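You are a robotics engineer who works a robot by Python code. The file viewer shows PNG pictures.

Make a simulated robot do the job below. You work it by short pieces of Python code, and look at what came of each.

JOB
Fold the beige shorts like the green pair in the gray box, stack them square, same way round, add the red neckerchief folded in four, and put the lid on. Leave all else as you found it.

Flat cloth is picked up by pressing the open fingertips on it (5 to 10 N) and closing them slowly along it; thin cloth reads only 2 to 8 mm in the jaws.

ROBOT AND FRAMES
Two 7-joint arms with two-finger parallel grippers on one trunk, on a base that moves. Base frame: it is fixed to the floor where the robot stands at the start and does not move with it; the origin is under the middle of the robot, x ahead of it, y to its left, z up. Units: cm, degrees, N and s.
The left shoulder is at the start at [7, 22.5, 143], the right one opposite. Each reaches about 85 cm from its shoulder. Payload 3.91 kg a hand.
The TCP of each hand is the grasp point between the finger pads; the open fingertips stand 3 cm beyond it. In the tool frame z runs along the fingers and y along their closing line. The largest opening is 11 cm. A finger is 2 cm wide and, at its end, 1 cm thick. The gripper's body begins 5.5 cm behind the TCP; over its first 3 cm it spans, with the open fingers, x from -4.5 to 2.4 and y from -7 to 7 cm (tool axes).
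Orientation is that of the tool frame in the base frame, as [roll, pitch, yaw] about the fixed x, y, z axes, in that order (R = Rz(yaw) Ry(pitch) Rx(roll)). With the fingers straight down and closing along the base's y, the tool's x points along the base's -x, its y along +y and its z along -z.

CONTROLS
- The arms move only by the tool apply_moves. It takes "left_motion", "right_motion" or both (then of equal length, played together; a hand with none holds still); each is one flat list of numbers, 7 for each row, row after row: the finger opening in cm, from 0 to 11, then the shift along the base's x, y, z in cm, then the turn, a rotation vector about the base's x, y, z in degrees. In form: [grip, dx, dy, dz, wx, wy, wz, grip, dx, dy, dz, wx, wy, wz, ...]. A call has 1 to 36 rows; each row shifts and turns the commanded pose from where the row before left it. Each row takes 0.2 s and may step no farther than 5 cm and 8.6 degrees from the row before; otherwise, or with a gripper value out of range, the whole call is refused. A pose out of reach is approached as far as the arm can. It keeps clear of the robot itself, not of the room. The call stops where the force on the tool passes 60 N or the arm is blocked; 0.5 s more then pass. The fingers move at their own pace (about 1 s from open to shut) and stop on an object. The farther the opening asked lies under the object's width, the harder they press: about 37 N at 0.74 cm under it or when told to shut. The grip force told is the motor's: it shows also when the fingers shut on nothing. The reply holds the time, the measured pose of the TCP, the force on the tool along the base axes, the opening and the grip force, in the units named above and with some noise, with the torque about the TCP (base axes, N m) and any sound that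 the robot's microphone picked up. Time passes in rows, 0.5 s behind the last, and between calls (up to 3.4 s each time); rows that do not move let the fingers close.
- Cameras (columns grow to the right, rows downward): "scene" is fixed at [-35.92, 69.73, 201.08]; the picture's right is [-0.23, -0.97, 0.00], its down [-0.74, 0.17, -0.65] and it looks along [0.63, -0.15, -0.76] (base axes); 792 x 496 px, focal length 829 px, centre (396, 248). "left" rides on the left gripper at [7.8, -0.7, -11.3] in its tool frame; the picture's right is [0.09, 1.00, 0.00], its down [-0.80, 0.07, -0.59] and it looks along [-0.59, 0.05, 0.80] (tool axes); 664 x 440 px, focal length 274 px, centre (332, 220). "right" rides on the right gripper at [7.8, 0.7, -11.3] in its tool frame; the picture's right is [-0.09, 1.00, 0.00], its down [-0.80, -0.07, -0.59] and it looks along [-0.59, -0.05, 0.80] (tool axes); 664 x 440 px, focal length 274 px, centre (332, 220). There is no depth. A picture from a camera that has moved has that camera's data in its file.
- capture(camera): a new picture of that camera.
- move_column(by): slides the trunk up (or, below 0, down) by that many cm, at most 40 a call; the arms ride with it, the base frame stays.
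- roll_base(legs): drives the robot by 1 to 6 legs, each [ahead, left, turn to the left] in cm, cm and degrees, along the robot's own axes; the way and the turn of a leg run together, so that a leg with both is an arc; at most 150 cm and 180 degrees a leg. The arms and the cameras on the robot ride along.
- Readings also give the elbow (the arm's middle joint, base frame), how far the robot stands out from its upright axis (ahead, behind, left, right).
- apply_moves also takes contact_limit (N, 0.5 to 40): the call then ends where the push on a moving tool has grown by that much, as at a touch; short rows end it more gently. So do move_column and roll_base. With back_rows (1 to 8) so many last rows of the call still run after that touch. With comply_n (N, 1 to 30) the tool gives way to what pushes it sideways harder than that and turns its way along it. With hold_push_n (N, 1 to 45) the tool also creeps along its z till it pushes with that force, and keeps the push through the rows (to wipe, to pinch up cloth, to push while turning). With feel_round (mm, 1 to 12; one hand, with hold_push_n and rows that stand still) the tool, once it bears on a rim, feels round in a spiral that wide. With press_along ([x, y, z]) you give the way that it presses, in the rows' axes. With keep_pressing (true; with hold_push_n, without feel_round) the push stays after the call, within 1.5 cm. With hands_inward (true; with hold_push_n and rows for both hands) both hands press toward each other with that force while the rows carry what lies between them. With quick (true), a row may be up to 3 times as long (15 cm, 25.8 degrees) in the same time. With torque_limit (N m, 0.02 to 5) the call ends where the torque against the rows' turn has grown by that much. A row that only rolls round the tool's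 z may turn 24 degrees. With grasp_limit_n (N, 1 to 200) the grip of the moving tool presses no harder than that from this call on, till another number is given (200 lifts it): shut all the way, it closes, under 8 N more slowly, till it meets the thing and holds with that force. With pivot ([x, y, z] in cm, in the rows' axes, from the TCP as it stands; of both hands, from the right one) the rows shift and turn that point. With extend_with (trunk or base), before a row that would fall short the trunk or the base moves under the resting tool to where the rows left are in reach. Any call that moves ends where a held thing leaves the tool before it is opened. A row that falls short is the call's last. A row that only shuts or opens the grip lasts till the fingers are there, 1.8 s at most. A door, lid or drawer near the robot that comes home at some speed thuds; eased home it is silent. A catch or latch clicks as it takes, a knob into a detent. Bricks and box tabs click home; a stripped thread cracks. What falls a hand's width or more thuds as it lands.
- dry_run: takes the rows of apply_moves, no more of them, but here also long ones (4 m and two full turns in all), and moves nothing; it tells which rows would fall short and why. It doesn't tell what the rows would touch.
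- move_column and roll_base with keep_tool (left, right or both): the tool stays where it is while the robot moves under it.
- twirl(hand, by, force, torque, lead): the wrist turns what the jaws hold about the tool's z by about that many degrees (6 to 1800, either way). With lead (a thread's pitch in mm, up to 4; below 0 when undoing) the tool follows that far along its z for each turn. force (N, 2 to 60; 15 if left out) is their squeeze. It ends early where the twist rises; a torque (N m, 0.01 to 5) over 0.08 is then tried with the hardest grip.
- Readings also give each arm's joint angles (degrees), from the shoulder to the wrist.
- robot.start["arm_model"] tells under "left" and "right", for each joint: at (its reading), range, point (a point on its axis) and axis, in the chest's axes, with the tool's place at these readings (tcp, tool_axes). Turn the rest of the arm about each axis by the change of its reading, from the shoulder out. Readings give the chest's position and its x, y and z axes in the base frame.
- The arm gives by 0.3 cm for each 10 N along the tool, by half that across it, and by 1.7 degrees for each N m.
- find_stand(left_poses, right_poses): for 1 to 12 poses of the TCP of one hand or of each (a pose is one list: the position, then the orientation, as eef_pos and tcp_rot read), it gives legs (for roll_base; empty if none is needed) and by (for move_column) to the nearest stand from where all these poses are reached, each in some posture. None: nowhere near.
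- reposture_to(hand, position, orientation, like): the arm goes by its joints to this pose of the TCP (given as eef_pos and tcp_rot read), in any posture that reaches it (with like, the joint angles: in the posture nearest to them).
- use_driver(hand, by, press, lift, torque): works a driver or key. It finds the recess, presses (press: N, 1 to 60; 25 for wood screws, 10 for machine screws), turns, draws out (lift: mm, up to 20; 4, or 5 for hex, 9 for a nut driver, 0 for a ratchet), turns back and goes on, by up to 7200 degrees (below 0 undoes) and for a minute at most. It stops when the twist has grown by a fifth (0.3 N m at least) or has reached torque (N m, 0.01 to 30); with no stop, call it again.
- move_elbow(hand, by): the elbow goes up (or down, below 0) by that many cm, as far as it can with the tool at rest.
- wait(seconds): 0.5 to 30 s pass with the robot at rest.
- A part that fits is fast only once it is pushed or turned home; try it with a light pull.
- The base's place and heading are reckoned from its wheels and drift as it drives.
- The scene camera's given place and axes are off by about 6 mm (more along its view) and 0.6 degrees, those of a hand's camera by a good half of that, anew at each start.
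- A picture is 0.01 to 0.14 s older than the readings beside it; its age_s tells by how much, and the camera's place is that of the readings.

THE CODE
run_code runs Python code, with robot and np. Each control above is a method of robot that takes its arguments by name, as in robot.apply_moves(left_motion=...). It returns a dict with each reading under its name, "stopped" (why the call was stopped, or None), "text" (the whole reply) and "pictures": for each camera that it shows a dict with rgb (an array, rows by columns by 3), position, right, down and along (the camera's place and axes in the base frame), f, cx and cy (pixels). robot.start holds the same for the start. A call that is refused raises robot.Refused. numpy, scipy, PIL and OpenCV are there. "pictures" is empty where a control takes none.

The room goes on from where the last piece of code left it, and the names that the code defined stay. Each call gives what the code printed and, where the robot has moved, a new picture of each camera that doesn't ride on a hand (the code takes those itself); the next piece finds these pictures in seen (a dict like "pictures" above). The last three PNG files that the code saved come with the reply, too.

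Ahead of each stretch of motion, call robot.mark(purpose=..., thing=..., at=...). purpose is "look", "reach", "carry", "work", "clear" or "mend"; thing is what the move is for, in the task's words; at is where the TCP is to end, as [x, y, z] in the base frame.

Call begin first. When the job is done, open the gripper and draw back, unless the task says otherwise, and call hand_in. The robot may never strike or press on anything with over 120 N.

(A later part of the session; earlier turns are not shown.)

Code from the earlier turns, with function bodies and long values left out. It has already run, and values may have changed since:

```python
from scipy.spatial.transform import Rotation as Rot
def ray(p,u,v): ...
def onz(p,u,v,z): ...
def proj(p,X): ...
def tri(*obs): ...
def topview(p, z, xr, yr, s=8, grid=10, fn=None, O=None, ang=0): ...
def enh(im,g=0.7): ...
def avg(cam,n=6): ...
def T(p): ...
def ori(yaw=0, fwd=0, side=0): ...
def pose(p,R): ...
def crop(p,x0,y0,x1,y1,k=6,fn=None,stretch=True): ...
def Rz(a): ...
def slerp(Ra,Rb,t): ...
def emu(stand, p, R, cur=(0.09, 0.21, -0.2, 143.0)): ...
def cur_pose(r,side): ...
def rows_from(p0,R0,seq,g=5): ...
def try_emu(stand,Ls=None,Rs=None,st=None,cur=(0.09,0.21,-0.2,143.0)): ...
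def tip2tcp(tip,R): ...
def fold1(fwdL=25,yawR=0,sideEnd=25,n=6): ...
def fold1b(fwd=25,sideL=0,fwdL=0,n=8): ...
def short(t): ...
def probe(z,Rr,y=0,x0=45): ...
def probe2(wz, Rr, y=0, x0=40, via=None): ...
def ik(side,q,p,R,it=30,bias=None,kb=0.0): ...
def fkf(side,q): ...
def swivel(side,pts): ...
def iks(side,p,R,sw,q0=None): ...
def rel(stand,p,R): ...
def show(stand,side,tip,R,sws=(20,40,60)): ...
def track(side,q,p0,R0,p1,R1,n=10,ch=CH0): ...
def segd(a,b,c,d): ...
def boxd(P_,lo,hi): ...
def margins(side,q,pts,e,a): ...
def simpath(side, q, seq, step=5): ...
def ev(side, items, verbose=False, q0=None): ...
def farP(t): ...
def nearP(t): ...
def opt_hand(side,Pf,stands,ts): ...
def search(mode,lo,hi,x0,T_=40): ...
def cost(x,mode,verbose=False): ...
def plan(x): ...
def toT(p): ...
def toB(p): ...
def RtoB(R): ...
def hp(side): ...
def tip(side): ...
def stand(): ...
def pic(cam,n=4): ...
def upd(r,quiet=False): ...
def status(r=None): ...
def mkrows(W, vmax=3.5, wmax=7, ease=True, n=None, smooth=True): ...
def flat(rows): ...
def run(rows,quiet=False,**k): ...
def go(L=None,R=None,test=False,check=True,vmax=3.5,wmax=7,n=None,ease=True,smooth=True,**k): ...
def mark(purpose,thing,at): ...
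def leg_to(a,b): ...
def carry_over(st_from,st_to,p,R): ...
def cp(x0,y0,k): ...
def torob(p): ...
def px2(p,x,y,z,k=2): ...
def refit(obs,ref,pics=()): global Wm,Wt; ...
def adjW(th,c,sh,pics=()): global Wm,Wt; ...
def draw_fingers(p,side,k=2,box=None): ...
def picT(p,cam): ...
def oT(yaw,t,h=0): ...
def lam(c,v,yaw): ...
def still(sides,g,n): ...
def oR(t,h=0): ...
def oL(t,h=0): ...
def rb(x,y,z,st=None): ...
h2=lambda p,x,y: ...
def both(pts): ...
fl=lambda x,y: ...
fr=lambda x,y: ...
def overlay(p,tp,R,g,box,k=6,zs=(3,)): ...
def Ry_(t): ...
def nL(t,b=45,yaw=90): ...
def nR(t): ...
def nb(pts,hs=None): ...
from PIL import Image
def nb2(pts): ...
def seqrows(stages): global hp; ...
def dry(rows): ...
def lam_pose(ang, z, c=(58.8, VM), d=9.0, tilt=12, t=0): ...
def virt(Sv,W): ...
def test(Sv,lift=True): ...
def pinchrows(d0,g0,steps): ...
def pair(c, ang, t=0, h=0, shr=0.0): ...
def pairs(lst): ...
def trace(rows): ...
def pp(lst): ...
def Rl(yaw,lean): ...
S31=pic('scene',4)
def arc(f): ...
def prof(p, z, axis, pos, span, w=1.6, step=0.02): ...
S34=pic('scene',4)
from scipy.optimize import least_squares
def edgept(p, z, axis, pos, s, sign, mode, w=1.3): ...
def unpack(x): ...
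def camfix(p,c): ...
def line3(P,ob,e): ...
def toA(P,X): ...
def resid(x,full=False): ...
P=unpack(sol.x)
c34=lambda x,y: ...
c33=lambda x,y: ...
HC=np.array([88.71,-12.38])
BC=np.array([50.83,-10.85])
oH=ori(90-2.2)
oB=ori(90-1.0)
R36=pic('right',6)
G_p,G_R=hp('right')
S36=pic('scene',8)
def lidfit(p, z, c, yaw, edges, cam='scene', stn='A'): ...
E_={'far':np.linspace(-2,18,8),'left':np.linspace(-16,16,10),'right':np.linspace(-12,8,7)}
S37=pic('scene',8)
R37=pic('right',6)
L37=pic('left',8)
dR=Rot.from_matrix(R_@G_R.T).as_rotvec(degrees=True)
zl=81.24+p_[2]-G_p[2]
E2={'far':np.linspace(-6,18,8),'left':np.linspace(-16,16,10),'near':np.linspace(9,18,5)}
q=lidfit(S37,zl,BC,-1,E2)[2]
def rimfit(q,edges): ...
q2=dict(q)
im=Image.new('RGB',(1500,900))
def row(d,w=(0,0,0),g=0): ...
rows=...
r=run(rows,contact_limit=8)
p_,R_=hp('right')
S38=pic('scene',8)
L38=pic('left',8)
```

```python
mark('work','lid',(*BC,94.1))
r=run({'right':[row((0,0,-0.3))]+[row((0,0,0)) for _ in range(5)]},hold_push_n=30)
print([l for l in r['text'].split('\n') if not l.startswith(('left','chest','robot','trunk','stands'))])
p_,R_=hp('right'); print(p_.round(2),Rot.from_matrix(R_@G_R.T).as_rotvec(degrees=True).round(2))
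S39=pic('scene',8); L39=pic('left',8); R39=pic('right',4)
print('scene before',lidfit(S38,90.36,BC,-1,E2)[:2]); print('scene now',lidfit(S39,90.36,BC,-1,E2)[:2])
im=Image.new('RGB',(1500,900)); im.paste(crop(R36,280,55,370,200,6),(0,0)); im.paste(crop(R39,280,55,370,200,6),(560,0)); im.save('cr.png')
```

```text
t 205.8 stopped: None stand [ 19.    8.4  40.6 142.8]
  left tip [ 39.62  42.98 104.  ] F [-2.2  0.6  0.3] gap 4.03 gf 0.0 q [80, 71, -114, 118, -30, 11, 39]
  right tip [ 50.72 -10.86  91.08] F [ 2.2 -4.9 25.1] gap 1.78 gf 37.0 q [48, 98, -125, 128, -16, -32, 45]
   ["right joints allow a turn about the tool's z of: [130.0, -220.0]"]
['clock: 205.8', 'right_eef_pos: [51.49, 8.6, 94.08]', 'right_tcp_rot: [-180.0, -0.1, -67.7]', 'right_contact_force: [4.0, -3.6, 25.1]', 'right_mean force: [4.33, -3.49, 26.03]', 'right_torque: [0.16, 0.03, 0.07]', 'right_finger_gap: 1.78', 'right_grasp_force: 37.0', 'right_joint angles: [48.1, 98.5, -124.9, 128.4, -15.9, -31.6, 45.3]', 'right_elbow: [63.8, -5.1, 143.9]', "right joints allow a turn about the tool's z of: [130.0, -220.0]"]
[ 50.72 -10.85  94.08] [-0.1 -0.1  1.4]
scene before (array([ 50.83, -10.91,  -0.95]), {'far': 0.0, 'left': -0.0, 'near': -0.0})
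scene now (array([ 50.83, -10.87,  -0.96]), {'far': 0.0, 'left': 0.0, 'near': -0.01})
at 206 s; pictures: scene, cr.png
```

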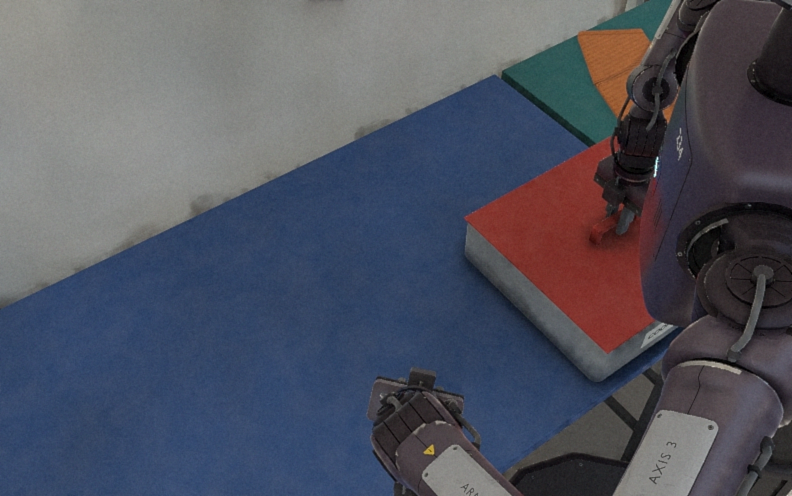

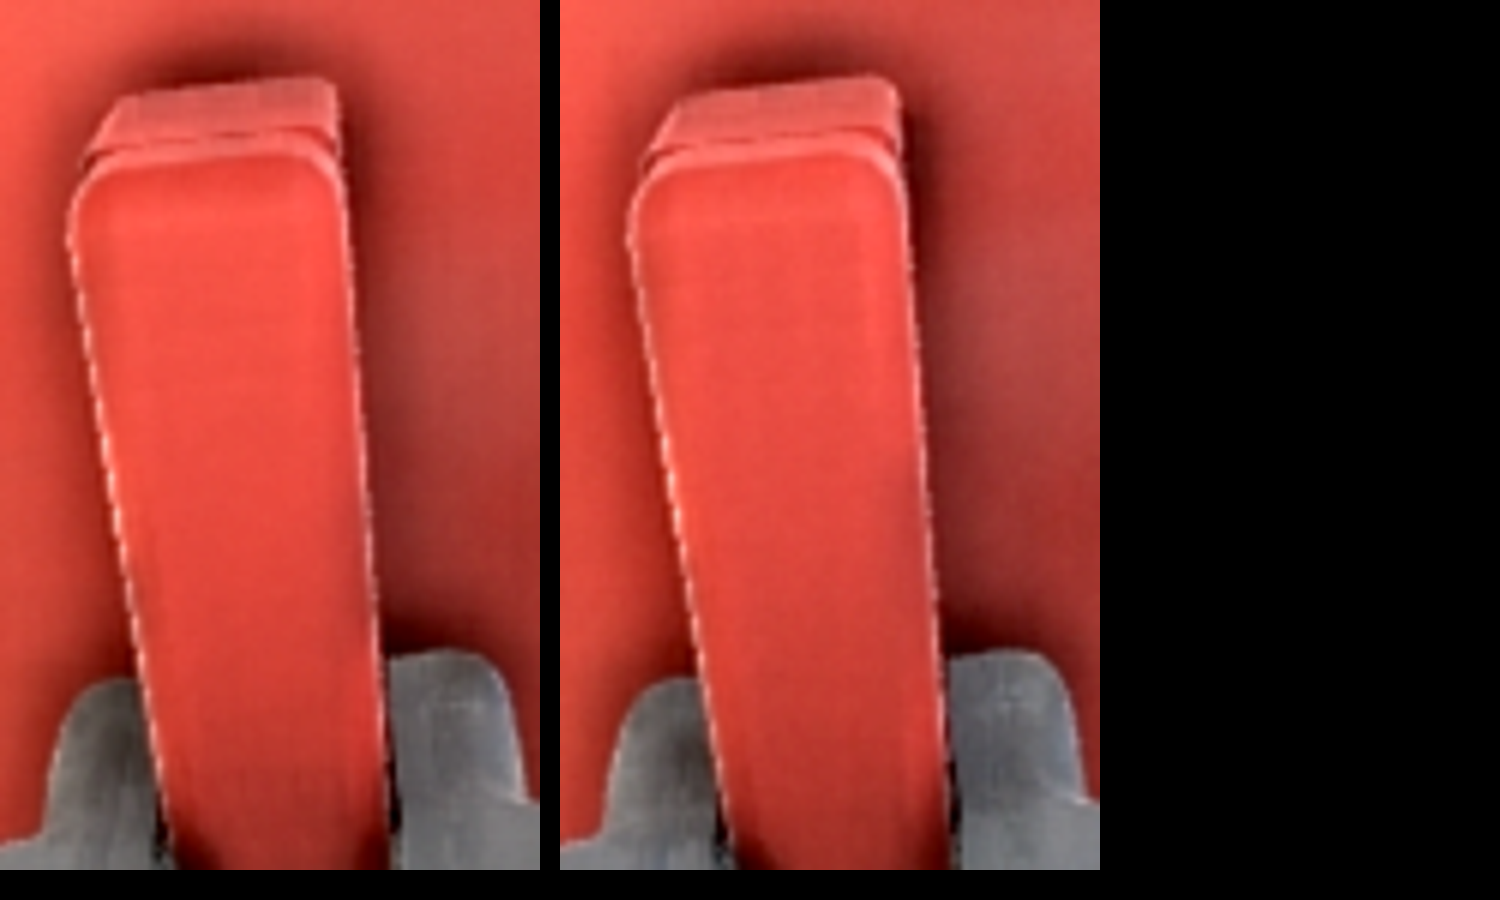

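```python
Rw=[((50.75,-10.85,96.5),None,5),((55,-15,105),oT(89,5),5)]
go(R=Rw,test=True)
mark('clear','lid',(54.7,-15,108))
r=run({'right':[row((0,0,0.7)),row((0,0,0),g=5)]})
```

```text
DRY 7 rows: every row is in reach
t 206.9 stopped: None stand [ 19.    8.4  40.6 142.8]
  left tip [ 39.69  42.96 104.08] F [-2.6  0.4  0.4] gap 4.03 gf 0.1 q [80, 72, -114, 119, -30, 11, 39]
  right tip [ 50.65 -10.82  90.85] F [ 0.1 -0.5 -0.1] gap 4.99 gf 0.0 q [48, 98, -125, 128, -15, -32, 45]
   ["right joints allow a turn about the tool's z of: [130.0, -220.0]"]
at 207 s; pictures: scene
```

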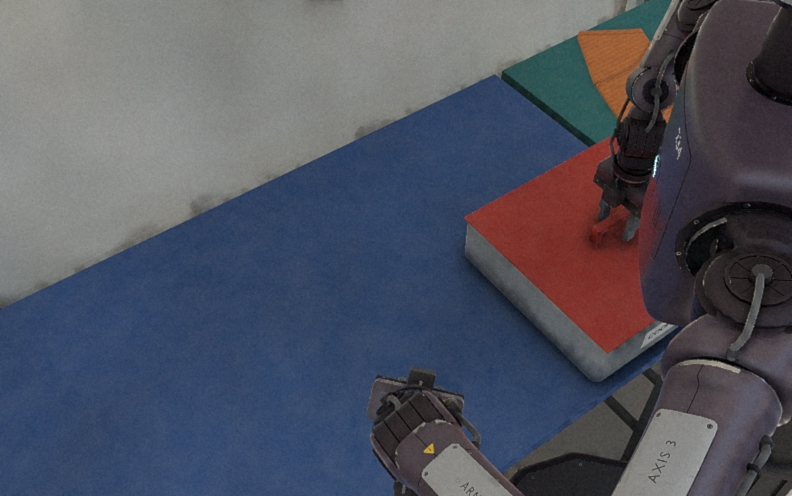

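```python
Rw=[((50.7,-10.85,96.5),None,5),((57,-16,107),oT(89,8),5)]
mark('clear','lid',tip2tcp(*Rw[-1][:2]))
r=go(R=Rw,vmax=3)
if r is None:
    Rw=[((50.7,-10.85,96.5),None,5),((55,-15,105),oT(89,5),5)]; r=go(R=Rw,vmax=3)
S40=pic('scene',8); L40=pic('left',8); R40=pic('right',4)
print('lid',lidfit(S40,90.36,BC,-1,{'far':np.linspace(-14,18,10),'left':np.linspace(-16,16,10),'near':np.linspace(9,18,5)})[:2])
im=Image.new('RGB',(1328,440)); im.paste(Image.fromarray(L40['rgb']),(0,0)); im.paste(Image.fromarray(R40['rgb']),(664,0)); im.save('st.png')
im=Image.new('RGB',(1584,496)); im.paste(Image.fromarray(robot.start['pictures']['scene']['rgb']),(0,0)); im.paste(Image.fromarray(S40['rgb']),(792,0)); im.save('cmp.png')
crop(L40,70,60,340,240,5,'cr.png')
```

```text
DRY 9 rows: right hand would fall short: row 6, 7 (row 6: joint 2, 4 at its end (1 is at the shoulder); short by 1.5 cm and 1.0 degrees; another posture of the arm reaches the last pose; with extend_with the robot looks for a place from which the rows are in reach)
t 209.7 stopped: None stand [ 19.    8.4  40.6 142.8]
  left tip [ 39.69  42.97 104.05] F [-1.4  1.3 -1.4] gap 4.03 gf 0.1 q [80, 71, -114, 118, -30, 11, 40]
  right tip [ 55.14 -15.04 104.87] F [-0.6  1.6 -1.1] gap 4.99 gf 0.0 q [82, 147, -114, 144, -62, -21, 32]
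   ["right joints allow a turn about the tool's z of: [0.0, 0.0]"]
lid (array([ 50.85, -10.87,  -0.94]), {'far': 0.01, 'left': 0.0, 'near': -0.01})
at 210 s; pictures: scene, st.png, cmp.png, cr.png
```

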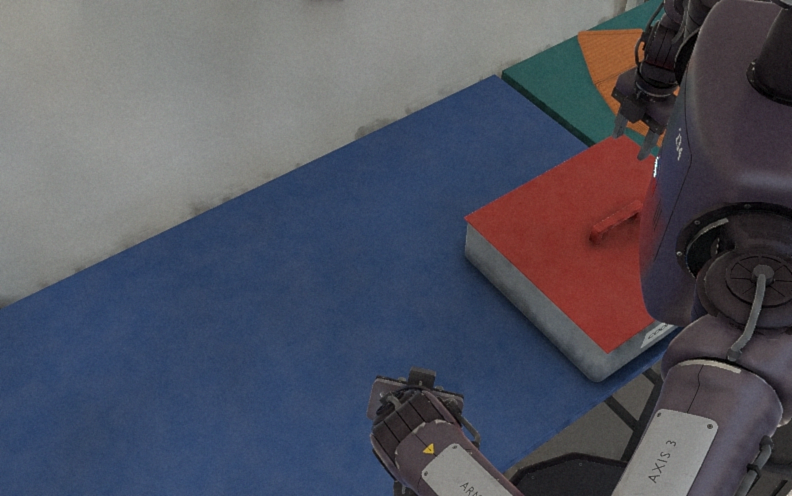

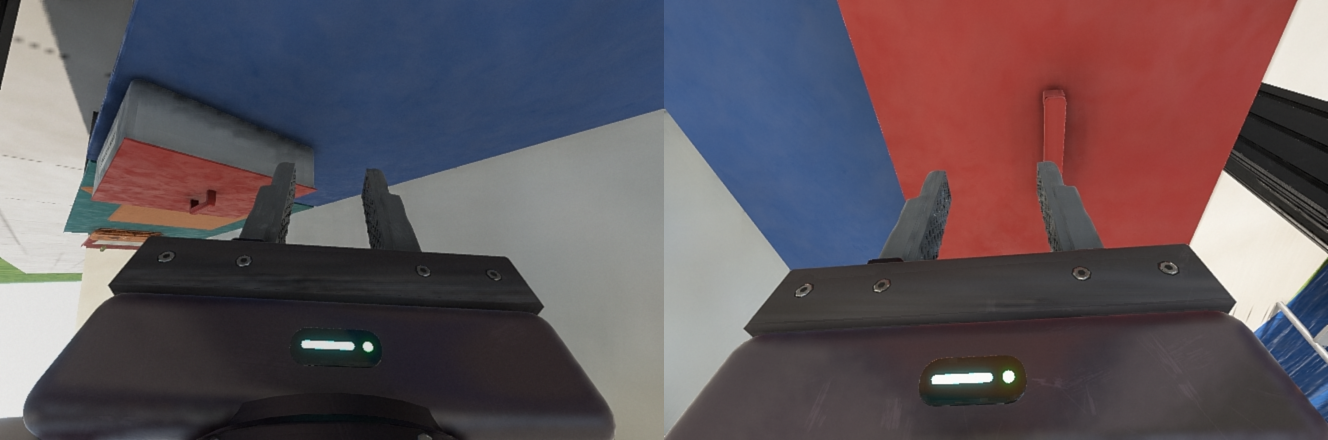

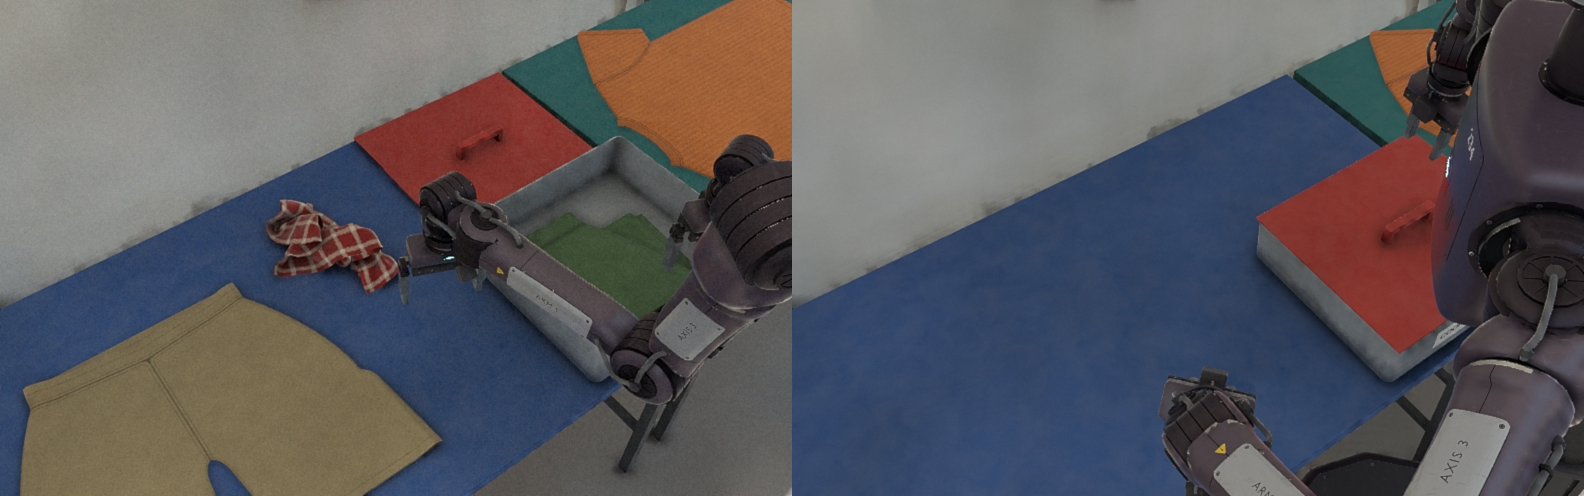

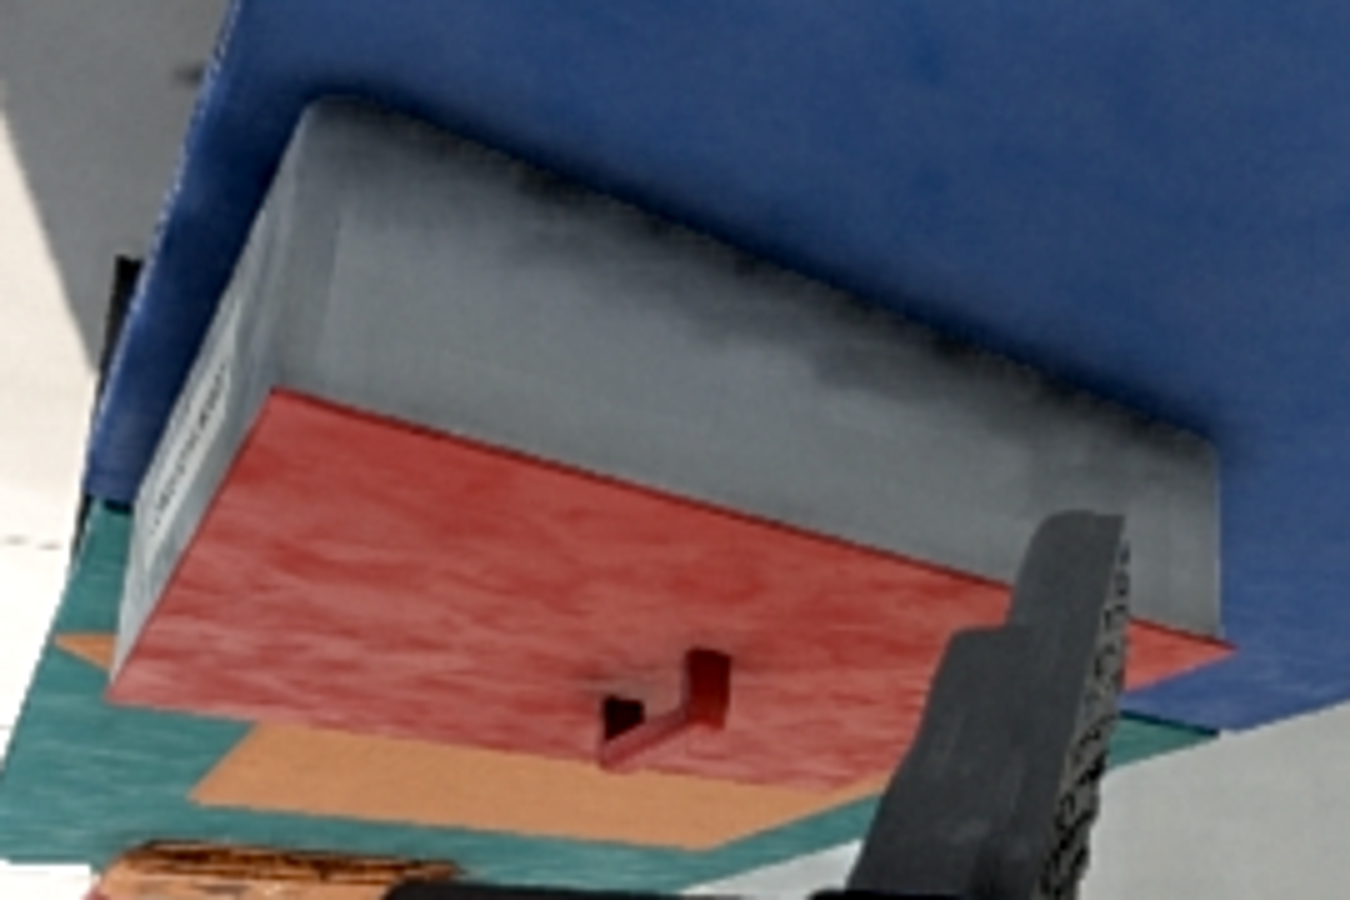

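Request:
hand_in()

```text
Handed in.
```

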